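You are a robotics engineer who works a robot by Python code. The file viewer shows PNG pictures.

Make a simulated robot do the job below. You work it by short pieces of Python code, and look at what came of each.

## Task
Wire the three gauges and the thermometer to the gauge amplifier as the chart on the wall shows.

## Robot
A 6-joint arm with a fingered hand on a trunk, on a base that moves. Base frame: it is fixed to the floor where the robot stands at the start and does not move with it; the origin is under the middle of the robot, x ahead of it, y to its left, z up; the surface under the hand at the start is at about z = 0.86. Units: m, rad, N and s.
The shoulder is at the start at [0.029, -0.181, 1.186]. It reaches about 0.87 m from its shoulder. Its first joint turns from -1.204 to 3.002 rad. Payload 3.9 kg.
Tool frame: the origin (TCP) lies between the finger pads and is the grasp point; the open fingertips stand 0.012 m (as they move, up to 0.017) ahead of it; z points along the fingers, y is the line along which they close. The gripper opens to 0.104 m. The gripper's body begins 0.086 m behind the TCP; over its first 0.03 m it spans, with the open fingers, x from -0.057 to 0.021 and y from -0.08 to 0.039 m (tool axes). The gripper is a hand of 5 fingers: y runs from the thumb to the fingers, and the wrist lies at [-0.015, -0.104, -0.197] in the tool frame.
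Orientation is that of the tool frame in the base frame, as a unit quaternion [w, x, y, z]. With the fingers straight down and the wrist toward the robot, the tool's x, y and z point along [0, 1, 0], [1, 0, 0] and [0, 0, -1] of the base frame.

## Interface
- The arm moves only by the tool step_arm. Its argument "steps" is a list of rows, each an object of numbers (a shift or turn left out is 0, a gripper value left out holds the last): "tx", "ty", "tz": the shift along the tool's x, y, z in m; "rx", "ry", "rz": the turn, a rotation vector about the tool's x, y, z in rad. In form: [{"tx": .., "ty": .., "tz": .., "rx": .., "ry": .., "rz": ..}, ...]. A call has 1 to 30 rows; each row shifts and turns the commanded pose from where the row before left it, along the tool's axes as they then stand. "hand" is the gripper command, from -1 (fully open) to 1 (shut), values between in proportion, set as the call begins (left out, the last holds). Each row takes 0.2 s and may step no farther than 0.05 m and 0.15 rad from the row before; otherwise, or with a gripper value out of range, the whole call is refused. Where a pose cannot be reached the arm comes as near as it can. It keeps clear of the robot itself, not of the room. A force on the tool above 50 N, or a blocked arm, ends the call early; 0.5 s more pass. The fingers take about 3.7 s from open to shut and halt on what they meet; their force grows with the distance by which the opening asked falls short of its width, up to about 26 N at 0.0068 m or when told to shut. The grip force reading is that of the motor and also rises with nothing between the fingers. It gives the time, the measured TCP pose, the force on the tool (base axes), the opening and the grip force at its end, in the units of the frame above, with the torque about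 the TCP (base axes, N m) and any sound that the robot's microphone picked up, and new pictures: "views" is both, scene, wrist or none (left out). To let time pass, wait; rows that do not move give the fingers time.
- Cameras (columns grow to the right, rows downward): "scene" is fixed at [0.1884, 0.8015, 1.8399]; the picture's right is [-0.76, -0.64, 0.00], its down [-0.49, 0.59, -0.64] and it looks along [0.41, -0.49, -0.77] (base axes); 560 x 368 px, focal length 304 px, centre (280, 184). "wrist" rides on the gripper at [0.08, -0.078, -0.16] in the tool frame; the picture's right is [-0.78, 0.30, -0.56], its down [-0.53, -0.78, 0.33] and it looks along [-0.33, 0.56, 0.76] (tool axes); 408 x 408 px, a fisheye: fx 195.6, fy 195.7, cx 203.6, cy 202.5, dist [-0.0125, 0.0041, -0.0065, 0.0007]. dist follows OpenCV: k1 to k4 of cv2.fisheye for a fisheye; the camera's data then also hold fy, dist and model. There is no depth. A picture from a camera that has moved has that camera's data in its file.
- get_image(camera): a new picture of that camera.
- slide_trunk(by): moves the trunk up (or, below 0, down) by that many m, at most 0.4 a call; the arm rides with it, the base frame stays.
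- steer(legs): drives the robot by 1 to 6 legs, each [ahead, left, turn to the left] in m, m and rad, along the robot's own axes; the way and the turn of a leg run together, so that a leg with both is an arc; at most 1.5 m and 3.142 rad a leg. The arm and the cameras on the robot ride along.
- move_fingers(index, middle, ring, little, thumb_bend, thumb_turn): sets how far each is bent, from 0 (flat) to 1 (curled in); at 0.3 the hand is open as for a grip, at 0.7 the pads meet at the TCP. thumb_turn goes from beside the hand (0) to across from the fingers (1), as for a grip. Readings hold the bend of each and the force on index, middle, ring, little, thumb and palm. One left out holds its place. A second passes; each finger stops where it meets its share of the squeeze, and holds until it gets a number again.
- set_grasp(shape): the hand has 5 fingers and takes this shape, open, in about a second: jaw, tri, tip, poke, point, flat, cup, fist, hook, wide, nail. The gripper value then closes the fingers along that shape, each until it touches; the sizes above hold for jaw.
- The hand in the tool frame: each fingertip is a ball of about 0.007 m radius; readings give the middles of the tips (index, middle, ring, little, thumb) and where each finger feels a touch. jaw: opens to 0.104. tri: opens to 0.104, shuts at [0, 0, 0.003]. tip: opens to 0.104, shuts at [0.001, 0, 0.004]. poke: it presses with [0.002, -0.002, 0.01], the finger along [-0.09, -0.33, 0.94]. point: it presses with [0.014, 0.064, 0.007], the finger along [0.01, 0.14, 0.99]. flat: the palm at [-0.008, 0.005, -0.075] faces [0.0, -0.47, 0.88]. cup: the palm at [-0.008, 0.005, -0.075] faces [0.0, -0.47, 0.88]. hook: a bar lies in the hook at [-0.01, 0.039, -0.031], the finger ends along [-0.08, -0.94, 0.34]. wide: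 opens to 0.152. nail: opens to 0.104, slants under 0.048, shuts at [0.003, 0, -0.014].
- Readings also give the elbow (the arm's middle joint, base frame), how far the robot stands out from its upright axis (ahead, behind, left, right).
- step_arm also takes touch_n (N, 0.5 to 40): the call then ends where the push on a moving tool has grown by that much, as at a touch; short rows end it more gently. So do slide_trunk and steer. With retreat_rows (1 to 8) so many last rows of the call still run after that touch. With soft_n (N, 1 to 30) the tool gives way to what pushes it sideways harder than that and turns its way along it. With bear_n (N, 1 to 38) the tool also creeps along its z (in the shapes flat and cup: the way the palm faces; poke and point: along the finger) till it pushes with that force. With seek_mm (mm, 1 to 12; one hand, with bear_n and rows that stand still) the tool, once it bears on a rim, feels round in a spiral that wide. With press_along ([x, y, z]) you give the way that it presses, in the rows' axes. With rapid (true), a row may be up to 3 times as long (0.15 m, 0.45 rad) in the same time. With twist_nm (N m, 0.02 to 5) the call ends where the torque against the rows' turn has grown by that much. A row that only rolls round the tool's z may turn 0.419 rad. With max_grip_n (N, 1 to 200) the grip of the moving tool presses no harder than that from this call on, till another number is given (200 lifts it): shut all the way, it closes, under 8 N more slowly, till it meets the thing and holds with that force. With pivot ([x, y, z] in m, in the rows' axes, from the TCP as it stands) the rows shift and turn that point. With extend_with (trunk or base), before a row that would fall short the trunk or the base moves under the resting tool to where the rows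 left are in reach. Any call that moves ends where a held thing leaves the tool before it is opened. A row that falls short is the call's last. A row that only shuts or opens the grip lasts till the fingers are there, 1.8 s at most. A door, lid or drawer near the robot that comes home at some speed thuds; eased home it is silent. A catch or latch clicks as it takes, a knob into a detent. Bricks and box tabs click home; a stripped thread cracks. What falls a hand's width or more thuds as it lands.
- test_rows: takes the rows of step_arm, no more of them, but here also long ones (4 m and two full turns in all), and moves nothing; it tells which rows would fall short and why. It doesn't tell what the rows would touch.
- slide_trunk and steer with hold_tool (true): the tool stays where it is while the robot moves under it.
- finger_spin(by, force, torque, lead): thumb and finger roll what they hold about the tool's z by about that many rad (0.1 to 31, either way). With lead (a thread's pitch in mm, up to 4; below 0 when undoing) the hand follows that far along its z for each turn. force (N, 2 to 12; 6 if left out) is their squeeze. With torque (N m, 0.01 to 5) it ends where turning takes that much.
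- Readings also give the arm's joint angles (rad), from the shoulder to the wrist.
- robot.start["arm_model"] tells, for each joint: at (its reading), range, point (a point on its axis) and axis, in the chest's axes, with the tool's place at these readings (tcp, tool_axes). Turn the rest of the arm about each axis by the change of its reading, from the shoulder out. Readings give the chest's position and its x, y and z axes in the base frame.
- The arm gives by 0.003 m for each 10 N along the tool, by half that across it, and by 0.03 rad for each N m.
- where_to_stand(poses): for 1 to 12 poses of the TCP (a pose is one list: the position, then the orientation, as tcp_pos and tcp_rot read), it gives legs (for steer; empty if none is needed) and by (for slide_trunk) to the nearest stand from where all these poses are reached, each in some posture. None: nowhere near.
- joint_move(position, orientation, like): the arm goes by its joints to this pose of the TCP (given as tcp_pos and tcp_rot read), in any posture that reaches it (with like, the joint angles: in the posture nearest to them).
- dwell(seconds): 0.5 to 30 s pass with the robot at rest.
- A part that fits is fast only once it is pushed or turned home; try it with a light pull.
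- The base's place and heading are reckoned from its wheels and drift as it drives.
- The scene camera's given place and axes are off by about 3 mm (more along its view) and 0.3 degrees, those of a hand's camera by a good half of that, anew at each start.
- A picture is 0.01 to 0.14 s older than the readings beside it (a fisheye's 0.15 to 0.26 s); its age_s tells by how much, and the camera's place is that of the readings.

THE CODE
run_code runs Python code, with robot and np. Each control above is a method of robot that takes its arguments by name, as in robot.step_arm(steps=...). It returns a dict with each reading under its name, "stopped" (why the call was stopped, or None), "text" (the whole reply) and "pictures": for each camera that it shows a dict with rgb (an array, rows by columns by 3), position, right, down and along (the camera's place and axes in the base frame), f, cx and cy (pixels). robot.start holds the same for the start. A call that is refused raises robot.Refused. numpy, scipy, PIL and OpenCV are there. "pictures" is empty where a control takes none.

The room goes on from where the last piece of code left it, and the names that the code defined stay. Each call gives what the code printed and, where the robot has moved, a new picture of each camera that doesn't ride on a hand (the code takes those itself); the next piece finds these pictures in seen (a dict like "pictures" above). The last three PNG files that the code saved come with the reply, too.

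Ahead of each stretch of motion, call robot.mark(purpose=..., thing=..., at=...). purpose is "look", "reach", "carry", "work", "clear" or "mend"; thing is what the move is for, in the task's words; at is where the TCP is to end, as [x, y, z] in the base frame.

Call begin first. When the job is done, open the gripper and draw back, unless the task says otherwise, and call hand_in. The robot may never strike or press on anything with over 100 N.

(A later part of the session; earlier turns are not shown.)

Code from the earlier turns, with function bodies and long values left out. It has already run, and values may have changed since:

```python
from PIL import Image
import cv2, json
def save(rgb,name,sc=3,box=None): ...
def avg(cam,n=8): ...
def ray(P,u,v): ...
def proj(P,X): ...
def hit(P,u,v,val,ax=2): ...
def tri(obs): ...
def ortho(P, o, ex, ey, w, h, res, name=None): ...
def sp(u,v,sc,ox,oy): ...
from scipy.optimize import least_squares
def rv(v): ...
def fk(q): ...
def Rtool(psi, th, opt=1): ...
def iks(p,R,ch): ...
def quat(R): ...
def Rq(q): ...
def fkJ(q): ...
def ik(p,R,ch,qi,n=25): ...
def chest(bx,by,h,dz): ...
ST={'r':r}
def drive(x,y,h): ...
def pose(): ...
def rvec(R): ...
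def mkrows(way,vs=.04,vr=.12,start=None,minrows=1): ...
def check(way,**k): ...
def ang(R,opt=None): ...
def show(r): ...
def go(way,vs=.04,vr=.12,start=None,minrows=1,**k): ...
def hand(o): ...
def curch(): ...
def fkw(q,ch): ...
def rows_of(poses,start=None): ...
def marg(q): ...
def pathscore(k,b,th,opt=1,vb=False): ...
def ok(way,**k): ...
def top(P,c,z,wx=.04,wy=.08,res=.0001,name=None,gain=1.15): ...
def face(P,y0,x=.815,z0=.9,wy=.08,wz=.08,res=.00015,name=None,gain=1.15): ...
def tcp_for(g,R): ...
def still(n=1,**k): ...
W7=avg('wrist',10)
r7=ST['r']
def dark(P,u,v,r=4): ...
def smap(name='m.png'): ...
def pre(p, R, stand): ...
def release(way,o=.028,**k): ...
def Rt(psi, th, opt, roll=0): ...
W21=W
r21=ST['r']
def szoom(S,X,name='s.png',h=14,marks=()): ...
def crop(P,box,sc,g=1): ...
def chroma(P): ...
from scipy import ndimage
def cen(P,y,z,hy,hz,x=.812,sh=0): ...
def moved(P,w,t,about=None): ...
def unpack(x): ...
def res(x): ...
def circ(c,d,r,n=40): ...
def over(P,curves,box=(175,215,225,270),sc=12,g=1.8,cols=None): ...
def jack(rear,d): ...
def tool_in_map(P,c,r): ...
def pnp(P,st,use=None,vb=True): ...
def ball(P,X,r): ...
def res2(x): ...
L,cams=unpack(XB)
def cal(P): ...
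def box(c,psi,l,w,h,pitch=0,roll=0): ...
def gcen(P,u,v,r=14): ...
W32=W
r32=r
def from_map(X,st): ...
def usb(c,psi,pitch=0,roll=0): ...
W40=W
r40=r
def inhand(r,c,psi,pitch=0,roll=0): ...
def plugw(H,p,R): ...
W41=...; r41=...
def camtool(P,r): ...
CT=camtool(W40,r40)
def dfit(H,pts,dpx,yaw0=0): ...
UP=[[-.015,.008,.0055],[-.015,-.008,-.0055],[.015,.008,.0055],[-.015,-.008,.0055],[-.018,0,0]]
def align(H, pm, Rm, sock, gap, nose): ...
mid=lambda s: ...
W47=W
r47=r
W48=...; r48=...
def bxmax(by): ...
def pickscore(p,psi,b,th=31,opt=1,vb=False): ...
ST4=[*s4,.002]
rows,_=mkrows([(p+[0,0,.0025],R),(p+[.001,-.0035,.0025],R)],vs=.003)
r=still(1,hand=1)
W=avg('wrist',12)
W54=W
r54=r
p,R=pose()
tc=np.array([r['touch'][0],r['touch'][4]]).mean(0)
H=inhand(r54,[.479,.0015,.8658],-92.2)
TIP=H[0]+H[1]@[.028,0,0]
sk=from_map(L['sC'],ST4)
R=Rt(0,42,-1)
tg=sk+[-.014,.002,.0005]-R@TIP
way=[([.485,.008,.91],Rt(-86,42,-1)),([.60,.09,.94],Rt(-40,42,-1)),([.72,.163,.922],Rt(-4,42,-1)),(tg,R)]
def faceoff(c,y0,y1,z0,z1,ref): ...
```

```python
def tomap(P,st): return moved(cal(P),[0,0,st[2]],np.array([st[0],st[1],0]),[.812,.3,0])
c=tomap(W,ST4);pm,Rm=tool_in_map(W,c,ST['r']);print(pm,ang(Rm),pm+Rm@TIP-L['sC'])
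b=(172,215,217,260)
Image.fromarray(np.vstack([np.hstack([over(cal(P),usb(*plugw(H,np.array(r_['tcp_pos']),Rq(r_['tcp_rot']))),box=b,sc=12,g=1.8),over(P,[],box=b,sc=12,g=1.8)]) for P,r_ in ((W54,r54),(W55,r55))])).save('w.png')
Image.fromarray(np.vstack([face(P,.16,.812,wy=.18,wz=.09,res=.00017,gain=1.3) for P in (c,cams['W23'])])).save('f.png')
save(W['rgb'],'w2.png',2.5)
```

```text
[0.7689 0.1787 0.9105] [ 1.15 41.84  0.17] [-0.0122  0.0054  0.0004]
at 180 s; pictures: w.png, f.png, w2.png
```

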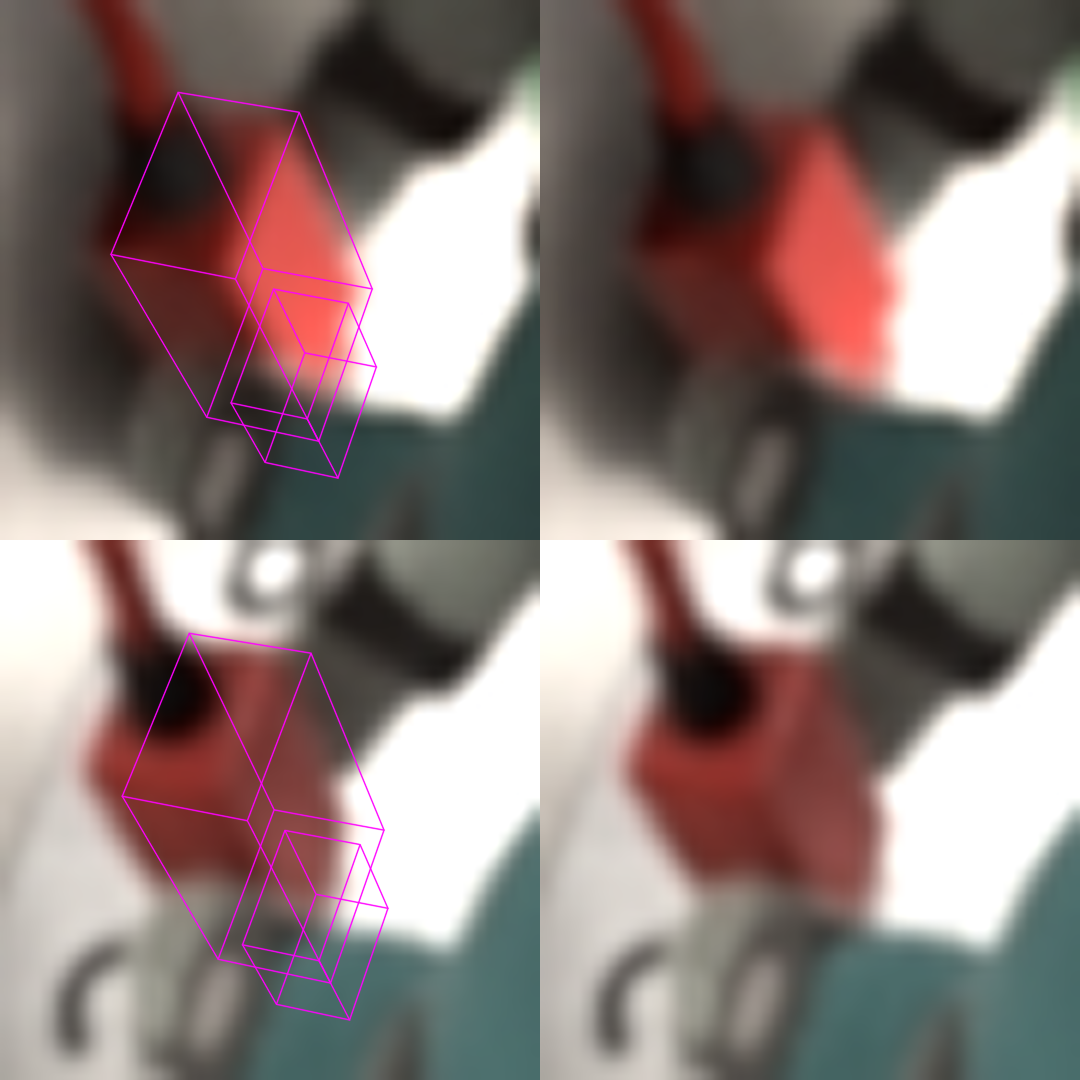

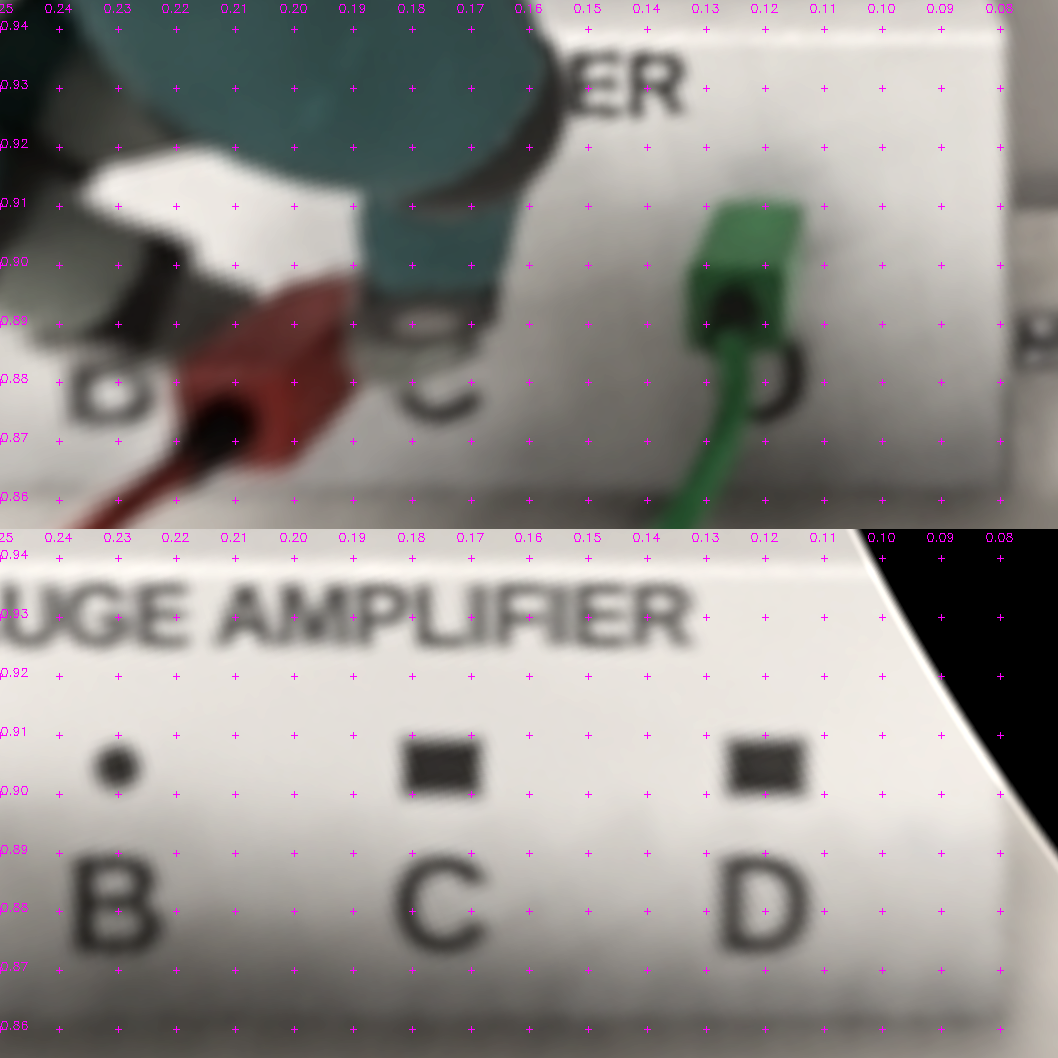

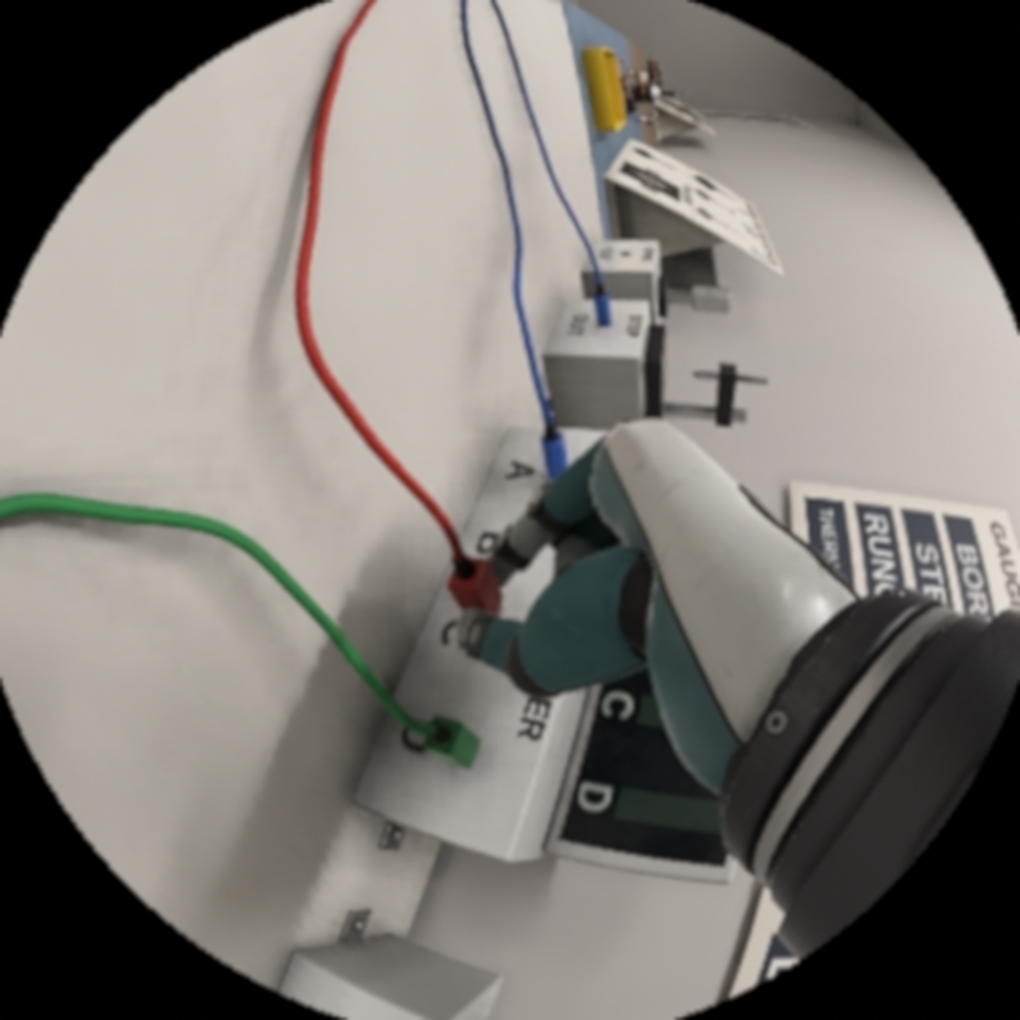

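```python
prs=[(W7,r7),(W21,r21),(W32,r32),(W40,r40),(W41,r41),(W47,r47),(W48,r48),(W54,r54),(W55,r55)]
cts=[camtool(P,r_) for P,r_ in prs];print(np.array([t['position'] for t in cts]))
for a_ in ('position','right','down','along'): CT[a_]=np.median([t[a_] for t in cts],0)
def cmat(c):
    u,s,vt=np.linalg.svd(np.c_[c['right'],c['down'],c['along']]);return u@vt
def toolof(c):
    R=cmat(c)@cmat(CT).T;return c['position']-R@CT['position'],R
def inhand(P,c,psi,pitch=0,roll=0):
    p,R=toolof(cal(P));Q=rv([0,0,np.radians(psi)])@rv([0,-np.radians(pitch),0])@rv([np.radians(roll),0,0]);return R.T@(np.array(c)-p),R.T@Q
H=inhand(W54,[.479,.0015,.8658],-92.2);print(toolof(cal(W54))[0],toolof(cal(W55))[0])
H2=dfit(H,UP,np.array([[-5,-12],[-8,-20],[-12,-8],[-3,-20],[-6,-19]])/12,-1)
pm,Rm=toolof(c);print(pm,plugw(H2,pm,Rm),pm+Rm@(H2[0]+H2[1]@[.028,0,0]))
a,b=align(H2,pm,Rm,[.812,.1759,.9047],.004,.028);print(a-pose()[0],a,ang(b))
```

```text
[[ 0.0789 -0.078  -0.1622]
 [ 0.079  -0.0776 -0.1635]
 [ 0.0779 -0.0792 -0.163 ]
 [ 0.0787 -0.0788 -0.1628]
 [ 0.0782 -0.078  -0.1627]
 [ 0.0781 -0.0775 -0.1636]
 [ 0.077  -0.0778 -0.1633]
 [ 0.0794 -0.078  -0.1645]
 [ 0.0795 -0.0777 -0.1636]]
[0.4774 0.0056 0.8721] [0.7656 0.1727 0.91  ]
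roll,pitchdown,yaw,t [-0.27  0.74 -1.6  -0.9   0.64 -0.74] 2.0963462143944604
[0.7682 0.1786 0.91  ] (array([0.7712, 0.1809, 0.9029]), np.float64(-1.5418493094530616), np.float64(-1.1712149603154882), np.float64(-0.25670191068035103)) [0.7992 0.1802 0.9023]
[ 0.0086 -0.0053  0.0017] [0.7749 0.1675 0.9122] [ 1.73 43.02  0.38]
at 180 s; pictures: none, as the robot has not moved
```

```python
go([(a+[0,.0008,-.0008],b)],vs=.005)
def lookC(prev,y0=.16):
    W=avg('wrist',10);c=tomap(W,ST4);o=faceoff(c,.128,.148,.921,.9355,cams['W23']);pm,Rm=toolof(c)
    print('off',o,'tool',pm,'tip-socket',pm+Rm@(H2[0]+H2[1]@[.028,0,0])-L['sC']-o[0],np.round(plugw(H2,pm,Rm)[1:],2))
    b=(172,215,217,260);sk=L['sC']+o[0]
    Image.fromarray(np.hstack([crop(prev,b,12,1.6),over(c,box(sk,0,.0001,.0135,.009)[:1],box=b,sc=12,g=1.6)])).save('w.png')
    return W,c,pm,Rm,sk
W56,c,pm,Rm,sk=lookC(W55)
```

```text
t 180.8 stop: None p [0.7731, 0.1667, 0.9099] ang [ 1.61 42.93  0.35] F [-0.8, 0.4, -0.5] T [-0.01, -0.02, 0.02] op 0.0093 ff 11.5 [10.3, 0.1, 0.0, 0.1, 10.4, 0.0] tips [0.0014, 0.01, 0.0042] [0.0004, -0.0142, 0.0022]
   > touch: [[0.0006, 0.0069, 0.0038], -, -, -, [0.0014, -0.0084, 0.0027]]
   > joints allow a turn about the tool's z of: [1.047, -1.571]
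off (array([0.    , 0.0004, 0.0004]), np.float32(0.6066099)) tool [0.7757 0.1722 0.9097] tip-socket [-0.0052 -0.0007 -0.0022] [-0.05 -0.1   0.09]
at 181 s; pictures: scene, w.png
```

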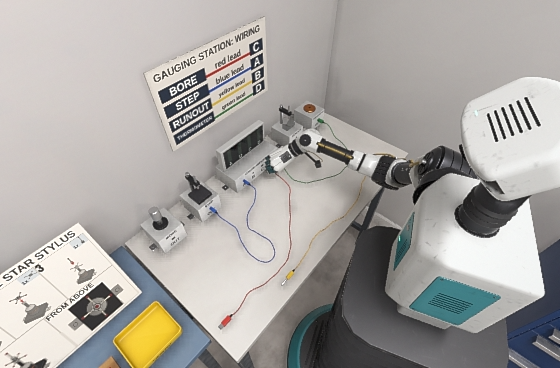

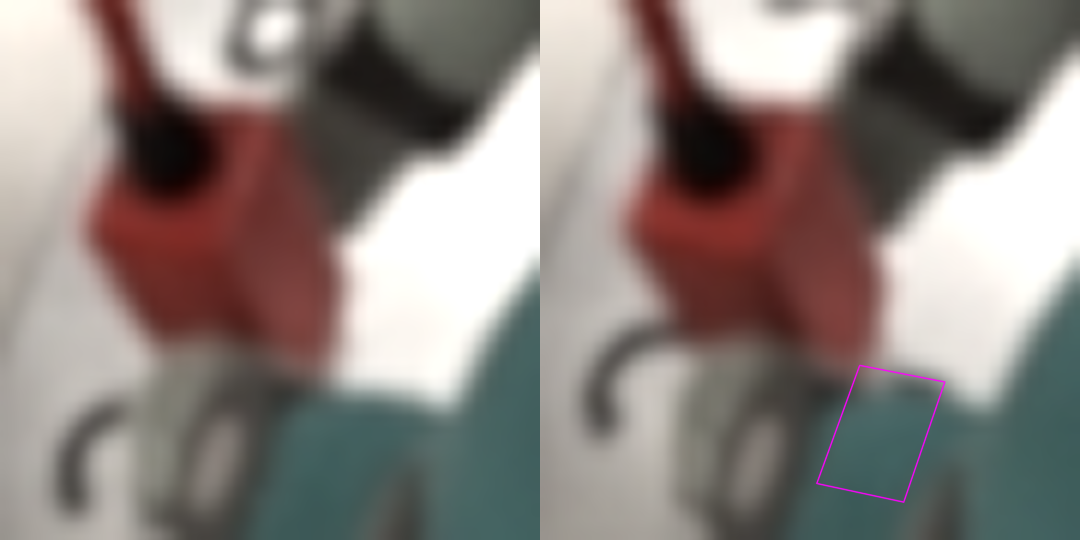

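```python
robot.mark(purpose='work',thing='red lead plug into amplifier socket C',at=[0.793,0.168,0.911])
p,R=pose()
go([(p+[.002,.001,.0015],R),(p+[.015,.0008,.0015],R)],vs=.002,touch_n=5.5)
W57,c,pm,Rm,sk=lookC(W56)
```

```text
t 183.6 stop: None p [0.7861, 0.1671, 0.9122] ang [ 1.66 42.82  0.46] F [-3.1, 0.7, 1.2] T [-0.04, 0.01, -0.01] op 0.0101 ff 26.2 [19.2, 0.0, 0.0, 0.1, 18.3, 0.0] tips [0.0017, 0.0103, 0.0033] [0.0017, -0.0134, 0.0034]
   > touch: [[0.0013, 0.0066, 0.0033], -, -, -, [0.0012, -0.0078, 0.0029]]
   > joints allow a turn about the tool's z of: [1.047, -1.571]
off (array([0.    , 0.0014, 0.0026]), np.float32(0.75845)) tool [0.7886 0.174  0.9137] tip-socket [ 0.0077  0.0002 -0.0005] [ 0.08 -0.29  0.2 ]
at 184 s; pictures: scene, w.png
```

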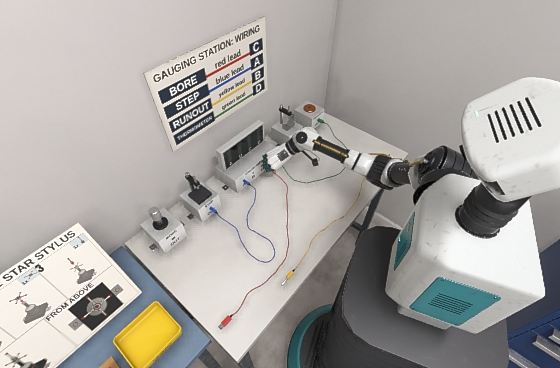

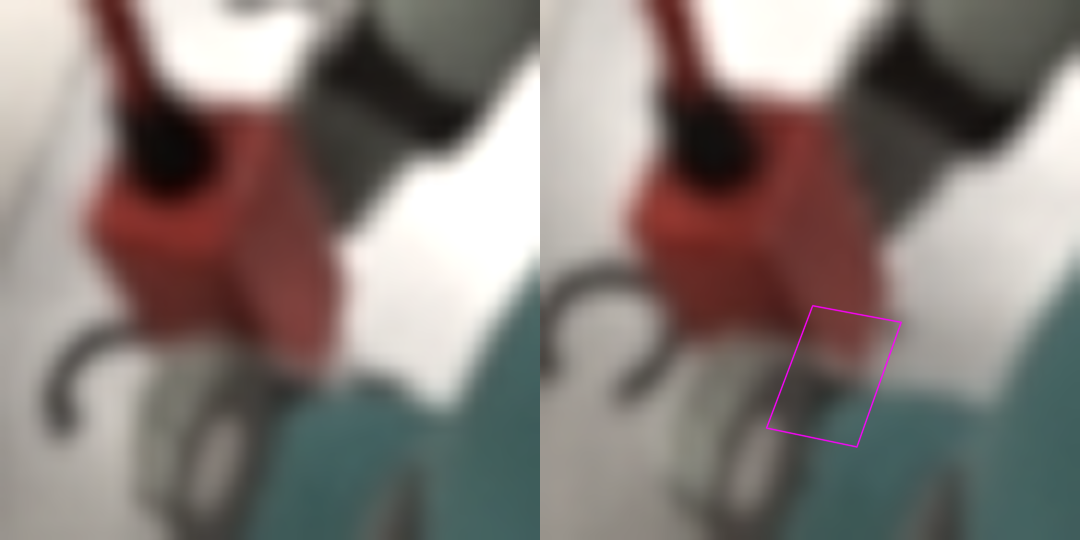

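```python
p,R=pose()
r=go([(p+[.008,-.0012,0],R)],vs=.002,touch_n=13)
f=np.array(r['fingertips'])
if 'snap' not in r['text'] and f[4,0]<.0045 and (f[0,1]+f[4,1])/2<.0015:
    p,R=pose();r=go([(p+[.005,-.0006,0],R)],vs=.0018,touch_n=10)
W58,c,pm,Rm,sk=lookC(W57)
```

```text
t 185.4 stop: stopped in row 6: the force on the tool changed by as much as was asked; the commanded pose now lies on the row's line, as far along as the tool got p [0.7872, 0.1677, 0.9125] ang [ 1.99 42.32  0.7 ] F [-6.4, 1.1, 0.4] T [-0.01, 0.06, 0.01] op 0.008 ff 26.1 [26.6, 0.1, 0.0, 0.0, 25.6, 0.0] tips [0.0012, 0.0113, 0.0041] [0.0013, -0.0125, 0.0024]
   > touch: [[0.0009, 0.0067, 0.0047], -, -, -, [0.0011, -0.0079, 0.0029]]
   > joints allow a turn about the tool's z of: [1.047, -1.571]
   > stopped in row 6: the force on the tool changed by as much as was asked; the commanded pose now lies on the row's line, as far along as the tool got
t 186.7 stop: None p [0.7877, 0.1664, 0.9115] ang [ 2.21 42.11  0.62] F [-15.1, 1.5, 0.1] T [-0.02, 0.04, 0.0] op 0.0087 ff 26.2 [28.7, 0.0, 0.0, 0.0, 27.2, 0.0] tips [0.0012, 0.0113, 0.0041] [0.0028, -0.0125, 0.0022]
   > touch: [[0.0017, 0.0072, 0.0033], -, -, -, [0.0021, -0.0082, 0.0032]]
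   > joints allow a turn about the tool's z of: [1.047, -1.571]
off (array([0.    , 0.0016, 0.0016]), np.float32(0.804242)) tool [0.7912 0.1743 0.9127] tip-socket [ 0.0103  0.0005 -0.0008] [ 0.56 -0.68  0.17]
at 187 s; pictures: scene, w.png
```

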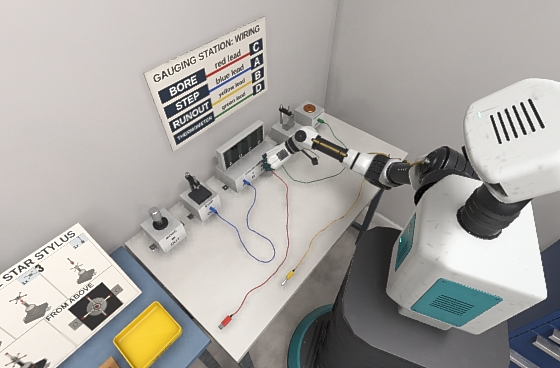

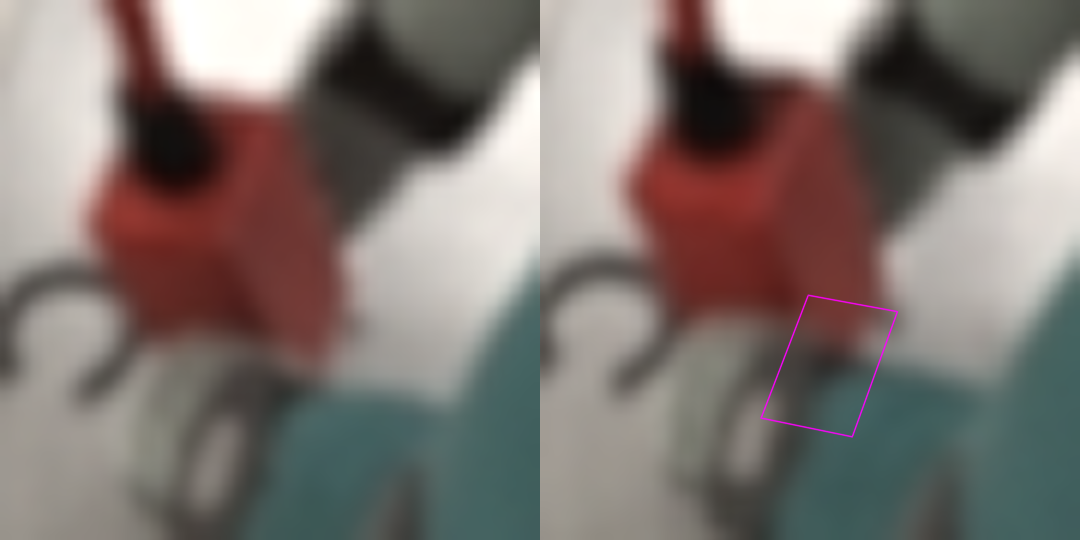

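```python
p,R=pose()
r=go([(p+[.001,-.0016,0],rv([0,0,np.radians(2)])@R),(p+[.004,-.002,0],rv([0,0,np.radians(3)])@R)],vs=.0012,vr=.02,touch_n=10)
W59,c,pm,Rm,sk=lookC(W58)
```

```text
t 188.5 stop: None p [0.7919, 0.1663, 0.9128] ang [ 4.89 42.63  0.55] F [-12.5, 4.5, 1.3] T [0.03, 0.05, -0.01] op 0.0091 ff 26.2 [28.1, 0.1, 0.0, 0.0, 27.8, 0.1] tips [-0.0004, 0.0129, 0.0036] [0.009, -0.008, 0.0007]
   > touch: [[0.0021, 0.0103, 0.0047], -, -, -, [0.007, -0.0037, 0.002]]
   > joints allow a turn about the tool's z of: [1.047, -1.396]
off (array([0.    , 0.001 , 0.0014]), np.float32(0.62312305)) tool [0.7952 0.1728 0.9117] tip-socket [ 0.0141  0.0012 -0.0013] [ 3.45 -0.33  0.11]
at 189 s; pictures: scene, w.png
```

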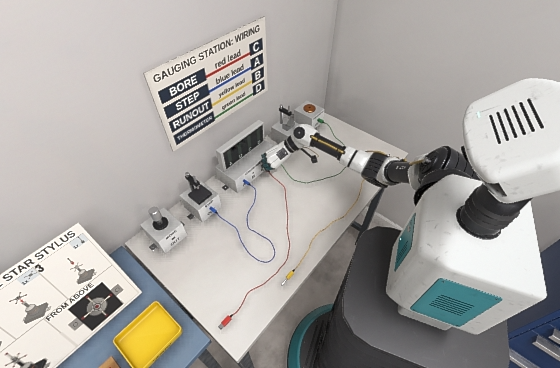

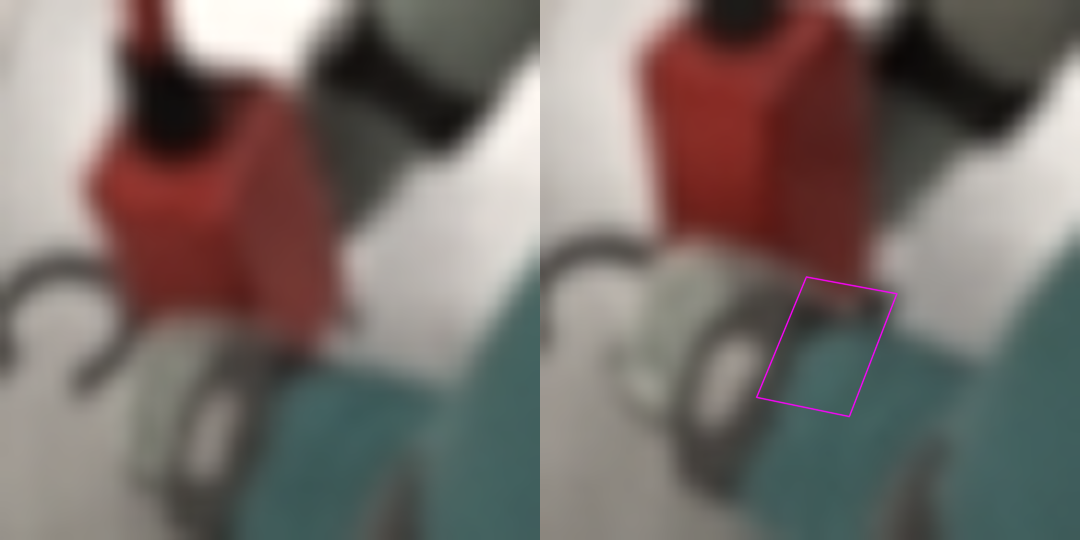

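```python
robot.mark(purpose='mend',thing='red lead plug at amplifier socket C',at=[0.786,0.166,0.911])
for i in range(5):
    p,R=pose();r=go([(p+[-.0022,0,-.0003],R)],vs=.0015,minrows=2)
    f=np.array(r['fingertips'])
    if r['force'][0]>-4 or f[4,0]<.002:break
W60,c,pm,Rm,sk=lookC(W57)
```

```text
t 189.5 stop: None p [0.7926, 0.1653, 0.9125] ang [ 4.74 42.62  0.49] F [-10.4, 3.3, 0.8] T [0.05, 0.04, 0.0] op 0.0088 ff 26.2 [26.9, 0.1, 0.1, 0.0, 26.4, 0.1] tips [0.0006, 0.0133, 0.0052] [0.0087, -0.0086, 0.0003]
   > touch: [[0.0019, 0.01, 0.0043], -, -, -, [0.0059, -0.0047, 0.0023]]
   > joints allow a turn about the tool's z of: [1.047, -1.396]
t 190.5 stop: None p [0.7906, 0.1648, 0.9101] ang [ 4.87 42.61  0.19] F [-11.3, -0.8, 0.2] T [-0.01, 0.05, 0.0] op 0.0089 ff 26.5 [26.8, 0.1, 0.1, 0.1, 28.4, 0.0] tips [0.0021, 0.0131, 0.004] [0.0043, -0.0103, 0.0028]
   > touch: [[0.0019, 0.0095, 0.0046], -, -, -, [0.0031, -0.0069, 0.0019]]
   > joints allow a turn about the tool's z of: [1.047, -1.396]
t 191.6 stop: None p [0.7887, 0.1635, 0.9108] ang [ 4.66 42.87  0.26] F [-8.2, -1.7, -1.0] T [-0.03, 0.05, -0.07] op 0.0091 ff 25.7 [25.6, 0.1, 0.0, 0.0, 27.2, 0.0] tips [0.002, 0.0118, 0.0042] [0.0027, -0.0111, 0.0015]
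   > touch: [[0.0021, 0.0085, 0.0039], -, -, -, [0.0022, -0.0051, 0.0019]]
   > joints allow a turn about the tool's z of: [1.047, -1.396]
t 192.3 stop: None p [0.7882, 0.1633, 0.9104] ang [ 4.51 42.61  0.21] F [-7.0, -0.7, -0.1] T [-0.02, 0.03, -0.04] op 0.0091 ff 26.1 [24.6, 0.0, 0.0, 0.1, 25.3, 0.0] tips [0.002, 0.0118, 0.0042] [0.0027, -0.0111, 0.0015]
   > touch: [[0.0022, 0.0077, 0.0044], -, -, -, [0.0021, -0.0071, 0.0028]]
   > joints allow a turn about the tool's z of: [1.047, -1.396]
t 193.3 stop: None p [0.7867, 0.1646, 0.9108] ang [ 4.62 42.97  0.15] F [-2.5, 0.2, 0.1] T [-0.04, -0.01, 0.0] op 0.0091 ff 25.9 [24.5, 0.0, 0.1, 0.0, 25.1, 0.0] tips [0.0013, 0.0125, 0.0037] [0.0011, -0.0112, 0.0021]
   > touch: [[0.0006, 0.0075, 0.0042], -, -, -, [0.001, -0.0068, 0.0026]]
   > joints allow a turn about the tool's z of: [1.047, -1.396]
off (array([0.    , 0.0034, 0.0002]), np.float32(0.63827723)) tool [0.7893 0.1712 0.91  ] tip-socket [ 0.0083 -0.003  -0.0016] [ 3.13  0.1  -0.12]
at 193 s; pictures: scene, w.png
```

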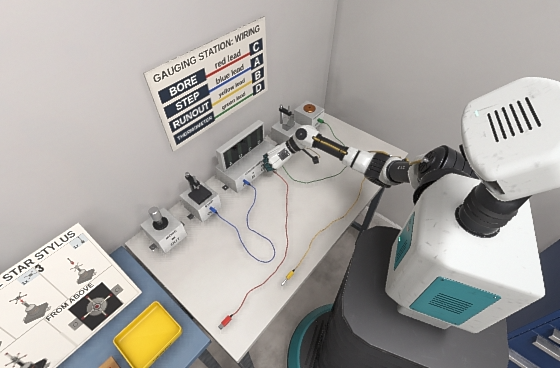

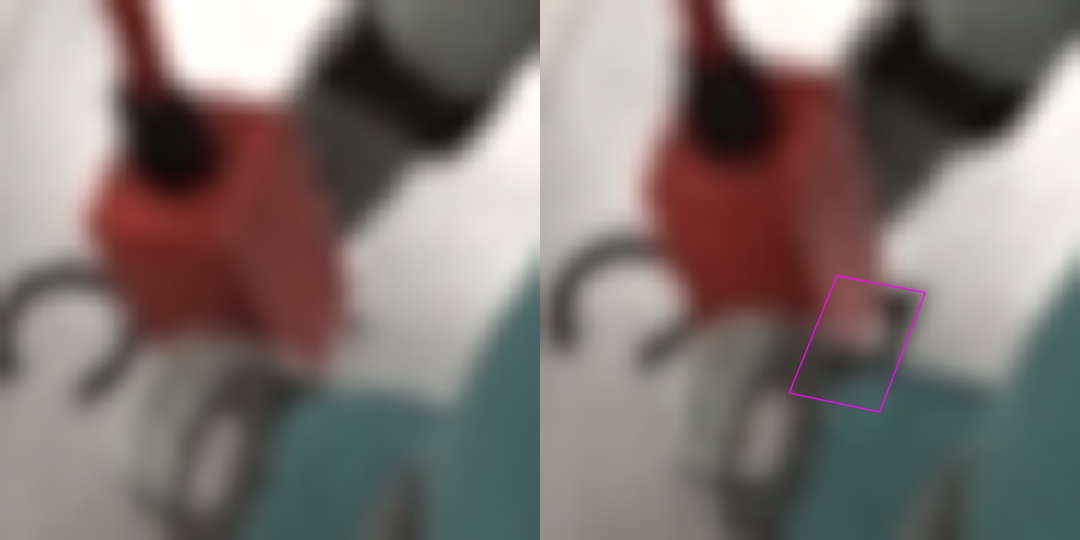

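```python
def slide_to_y(H,y):
    d=H[0]-CT['position'];return H[0]+d*(y-H[0][1])/d[1],H[1]
Hc=slide_to_y(H,-.0012);print(H[0],Hc[0])
def dfit2(H,pts,dpx,ymid,extra=None):
    pts=np.array(pts);g=np.array([0,0,.003]);u0=proj(CT,H[0]+pts@H[1].T)
    def new(e):
        Q=H[1]@rv(np.radians(e[:3]))@H[1].T;return g+Q@(H[0]-g)+H[1]@e[3:]*.001,Q@H[1]
    def f(e):
        h=new(e);return np.r_[((proj(CT,h[0]+pts@h[1].T)-u0-np.array(dpx))/.4).ravel(),e/[3,6,6,4,3,1.5],h[1][:,1]@(np.array([0,ymid,.003])-h[0])/.0005]
    so=least_squares(f,np.zeros(6));print('roll,pitchdown,yaw,t',so.x.round(2),so.cost);return new(so.x)
H2=dfit2(Hc,UP,np.array([[9,-43],[13,-55],[-20,-38],[15,-55],[10,-57]])/12,.0008)
print(plugw(H2,pm,Rm),pm+Rm@(H2[0]+H2[1]@[.028,0,0])-sk,'front fwd',(H2[0]+H2[1]@[.015,0,0])@H2[1][:,0])
b=(175,212,215,255)
Image.fromarray(np.hstack([over(c,usb(*plugw(H2,pm,Rm))+box(sk,0,.0001,.0135,.009)[:1],box=b,sc=15,g=2,cols=[(255,0,255)]*12+[(0,255,0)]),over(c,[],box=b,sc=15,g=2)])).save('w.png')
Image.fromarray(np.vstack([face(P,.17,.812,wy=.14,wz=.08,res=.00014,gain=1.5) for P in (c,cams['W23'])])).save('f.png')
```

```text
[0.0012 0.0017 0.0074] [ 0.004  -0.0012  0.0012]
roll,pitchdown,yaw,t [-1.67  4.38 -2.26 -3.05  2.26 -0.86] 3.062329737002776
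(array([0.7839, 0.1719, 0.9058]), np.float64(2.418826260514932), np.float64(-3.511756073365762), np.float64(-1.5927569427581065)) [-0.0002 -0.0052 -0.0006] front fwd 0.009943306122369188
at 193 s; pictures: w.png, f.png
```

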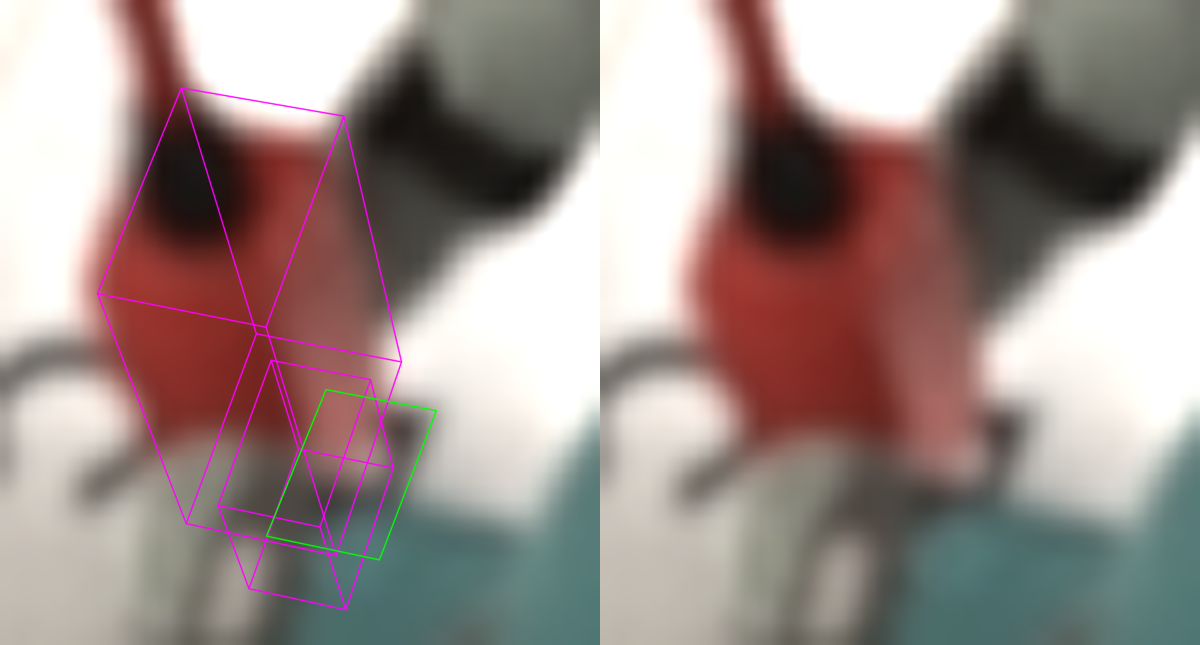

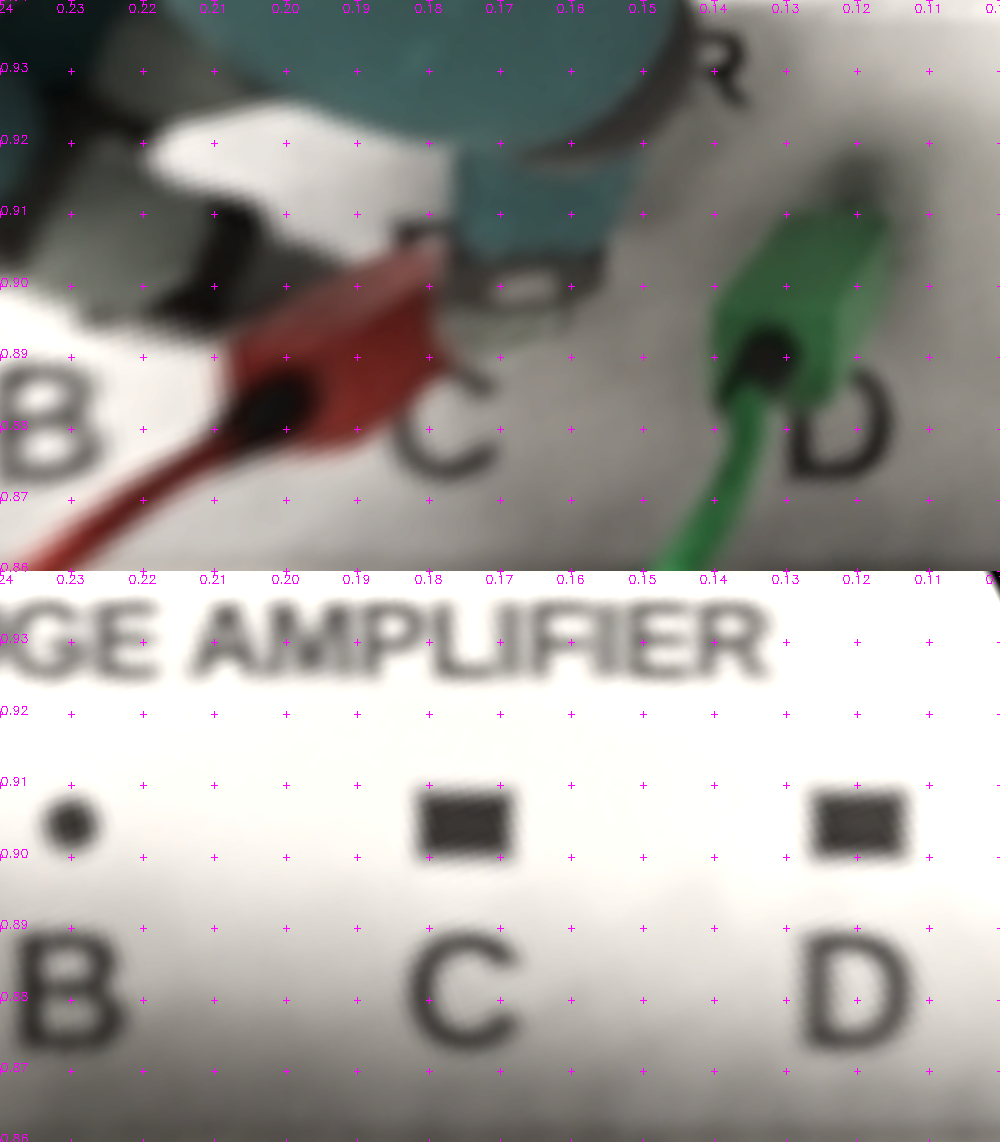

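```python
p,R=pose()
a,b=align(H2,pm,Rm,sk+[0,-.0003,.0002],.002,.028);print(a-p,ang(b))
go([(p+[-.0035,0,0],R),(a+[-.001,0,0],b)],vs=.003,vr=.04)
W61,c,pm,Rm,sk=lookC(W60)
Image.fromarray(np.vstack([face(P,.17,.812,wy=.14,wz=.08,res=.00014,gain=1.5) for P in (c,)])).save('f.png')
```

```text
[-0.0021  0.0058 -0.0007] [ 2.2  46.58  1.54]
t 194.6 stop: None p [0.7853, 0.1703, 0.9094] ang [ 2.43 46.82  1.57] F [-0.5, -0.8, -0.9] T [0.02, 0.0, 0.0] op 0.0112 ff 12.4 [11.0, 0.1, 0.1, 0.0, 11.1, 0.0] tips [0.0014, 0.0107, 0.0045] [0.0023, -0.0138, 0.0031]
   > touch: [[0.0012, 0.0056, 0.0039], -, -, -, [0.0013, -0.0088, 0.0034]]
   > joints allow a turn about the tool's z of: [1.047, -1.571]
off (array([0.    , 0.001 , 0.0008]), np.float32(0.684018)) tool [0.7878 0.1766 0.9103] tip-socket [-0.0012  0.0018  0.0007] [0.02 0.16 0.  ]
at 195 s; pictures: scene, w.png, f.png
```

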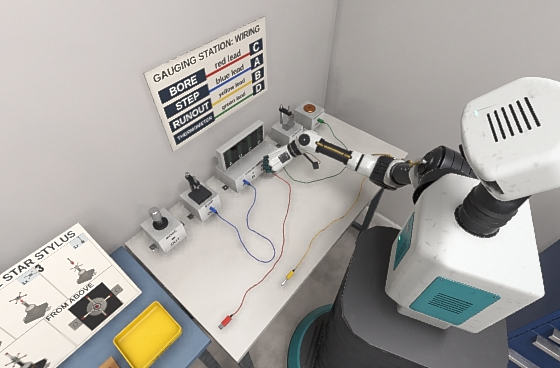

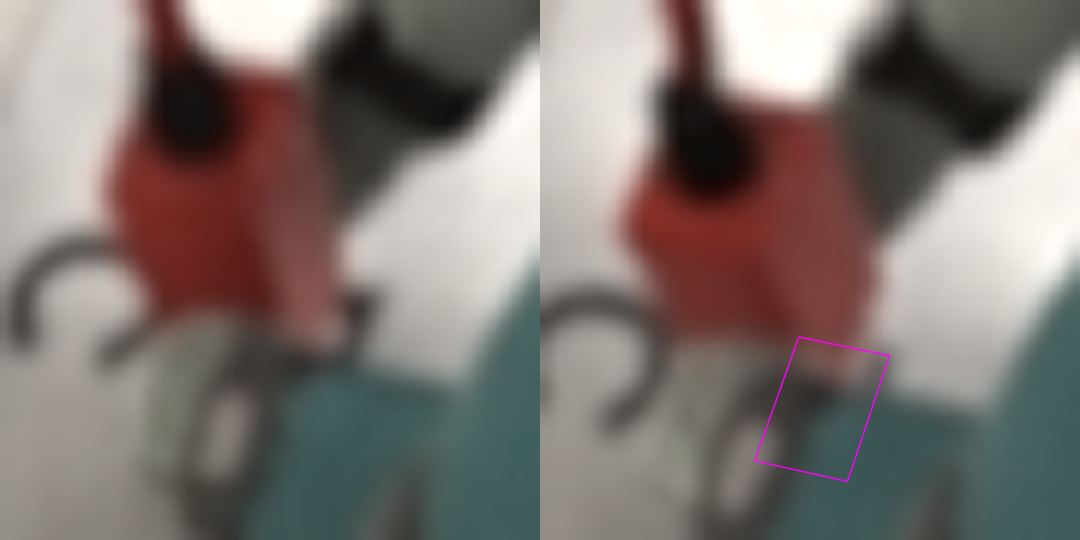

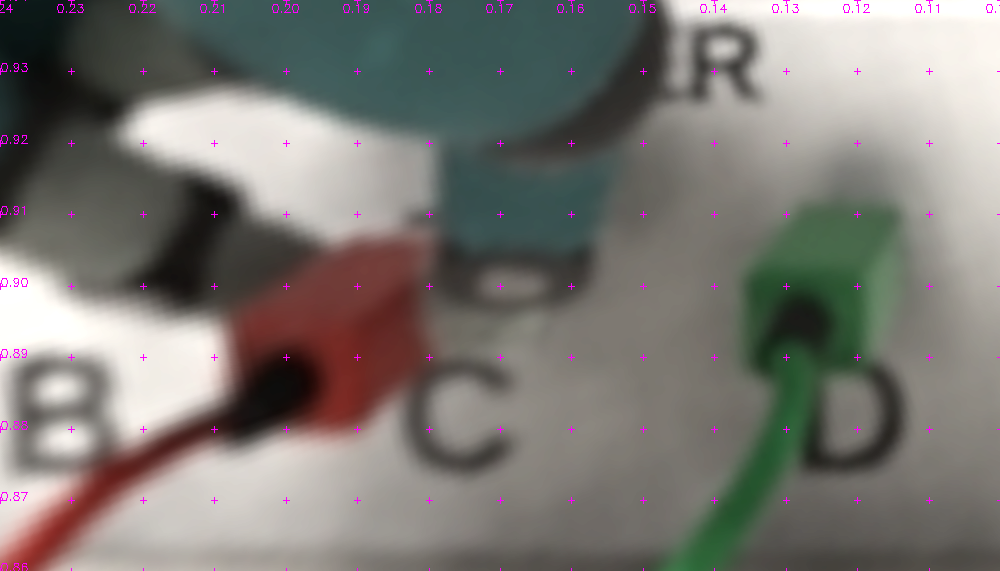

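```python
import inspect
print(Hc);print(H2);print(UP)
W62,c,pm,Rm,sk=lookC(W61)
print(pm,sk)
```

```text
(array([ 0.004 , -0.0012,  0.0012]), array([[-0.7406, -0.0113, -0.6719],
       [-0.0166,  0.9999,  0.0015],
       [ 0.6718,  0.0123, -0.7407]]))
(array([ 0.0067,  0.0012, -0.0005]), array([[-0.6864, -0.0192, -0.727 ],
       [-0.0572,  0.998 ,  0.0278],
       [ 0.725 ,  0.0607, -0.6861]]))
[[-0.015, 0.008, 0.0055], [-0.015, -0.008, -0.0055], [0.015, 0.008, 0.0055], [-0.015, -0.008, 0.0055], [-0.018, 0, 0]]
off (array([0.    , 0.001 , 0.0008]), np.float32(0.6838121)) tool [0.7878 0.1766 0.9103] tip-socket [-0.0012  0.0018  0.0007] [0.02 0.16 0.  ]
[0.7878 0.1766 0.9103] [0.812  0.1759 0.9052]
at 195 s; pictures: w.png
```

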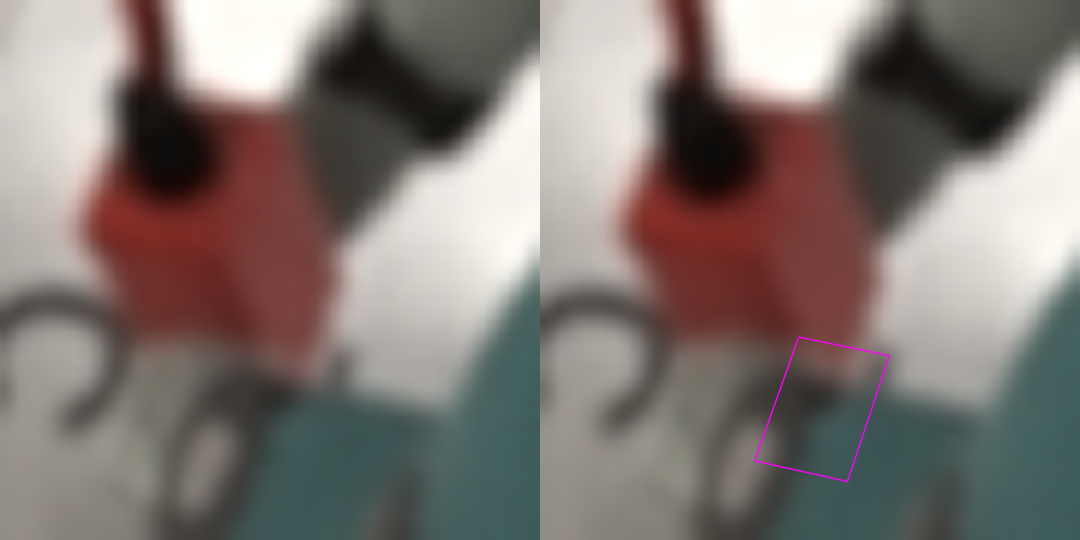

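```python
def feat(P):
    return P['rgb']
# compare W54 and W62 side by side
from PIL import Image
import cv2
def cr(P,box=(175,215,225,270),sc=12,g=1.8):
    a=np.clip(P['rgb'].astype(float)*g,0,255).astype(np.uint8)[box[1]:box[3],box[0]:box[2]]
    return cv2.resize(a,None,fx=sc,fy=sc,interpolation=cv2.INTER_CUBIC)
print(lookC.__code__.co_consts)
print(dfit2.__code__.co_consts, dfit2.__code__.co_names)
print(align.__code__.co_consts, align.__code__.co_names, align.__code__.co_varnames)
save(W62['rgb'],'a.png',2)
print(ST['r']['text'])
```

```text
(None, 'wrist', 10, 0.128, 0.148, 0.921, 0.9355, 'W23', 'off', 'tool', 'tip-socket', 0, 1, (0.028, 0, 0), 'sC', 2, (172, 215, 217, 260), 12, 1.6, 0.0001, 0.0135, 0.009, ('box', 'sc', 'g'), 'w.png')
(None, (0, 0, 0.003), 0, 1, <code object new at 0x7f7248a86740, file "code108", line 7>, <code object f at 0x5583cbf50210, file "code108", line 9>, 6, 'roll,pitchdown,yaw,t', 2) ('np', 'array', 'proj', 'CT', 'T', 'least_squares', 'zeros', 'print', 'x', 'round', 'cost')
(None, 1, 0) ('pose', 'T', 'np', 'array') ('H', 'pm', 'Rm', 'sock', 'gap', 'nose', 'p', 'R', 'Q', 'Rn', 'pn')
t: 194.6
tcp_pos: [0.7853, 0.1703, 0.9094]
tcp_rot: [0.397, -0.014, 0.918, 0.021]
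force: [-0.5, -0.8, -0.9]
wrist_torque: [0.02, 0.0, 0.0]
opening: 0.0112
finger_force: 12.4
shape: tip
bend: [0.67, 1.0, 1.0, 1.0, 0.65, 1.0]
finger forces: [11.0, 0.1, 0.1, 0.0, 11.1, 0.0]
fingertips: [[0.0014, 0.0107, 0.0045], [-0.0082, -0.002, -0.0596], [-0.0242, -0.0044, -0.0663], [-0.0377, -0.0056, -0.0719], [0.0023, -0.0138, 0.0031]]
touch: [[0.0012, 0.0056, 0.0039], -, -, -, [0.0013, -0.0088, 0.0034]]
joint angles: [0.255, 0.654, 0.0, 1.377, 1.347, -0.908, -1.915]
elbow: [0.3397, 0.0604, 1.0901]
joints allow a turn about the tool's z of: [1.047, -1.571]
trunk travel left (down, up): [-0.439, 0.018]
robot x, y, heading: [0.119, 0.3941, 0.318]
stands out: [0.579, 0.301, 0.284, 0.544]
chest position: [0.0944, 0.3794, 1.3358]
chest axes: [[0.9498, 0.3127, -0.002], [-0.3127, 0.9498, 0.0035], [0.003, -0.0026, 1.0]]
at 195 s; pictures: a.png
```

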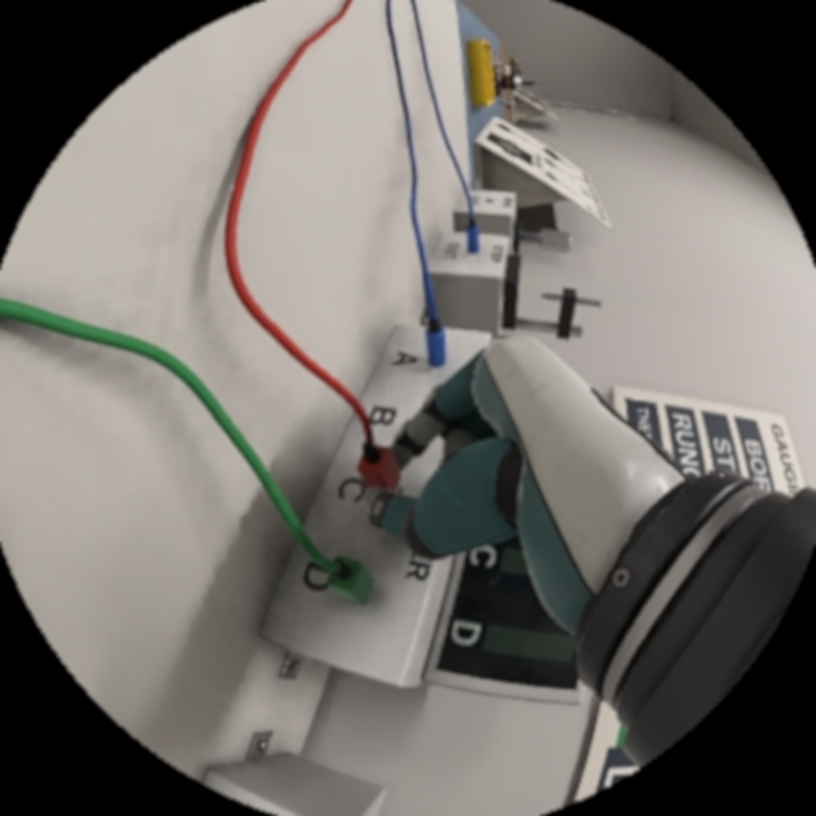

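```python
B=(172,215,217,260)
Image.fromarray(np.hstack([cr(W54,B,12,1.6),cr(W62,B,12,1.6)])).save('a.png')
ref=np.array([(288,115),(92,250),(360,288),(225,270),(178,172)],float)
now=np.array([(288,105),(78,225),(343,268),(218,250),(172,152)],float)
H2=dfit2(Hc,UP,(now-ref)/12,-.0016)
cc,RR=plugw(H2,pm,Rm)
print(cc,RR)
print('nose',cc+RR@[.028,0,0]-sk)
cc0,RR0=plugw(Hc,pm,Rm);print(cc0,RR0,cc0+RR0@[.028,0,0]-sk)
```

```text
roll,pitchdown,yaw,t [ 2.    3.2   0.24 -3.44 -0.16 -0.5 ] 2.8686768975422012
Traceback (most recent call last):
  File "code112", line 6, in <module>
    cc,RR=plugw(H2,pm,Rm)
    ^^^^^
ValueError: too many values to unpack (expected 2)
at 195 s; pictures: a.png
```

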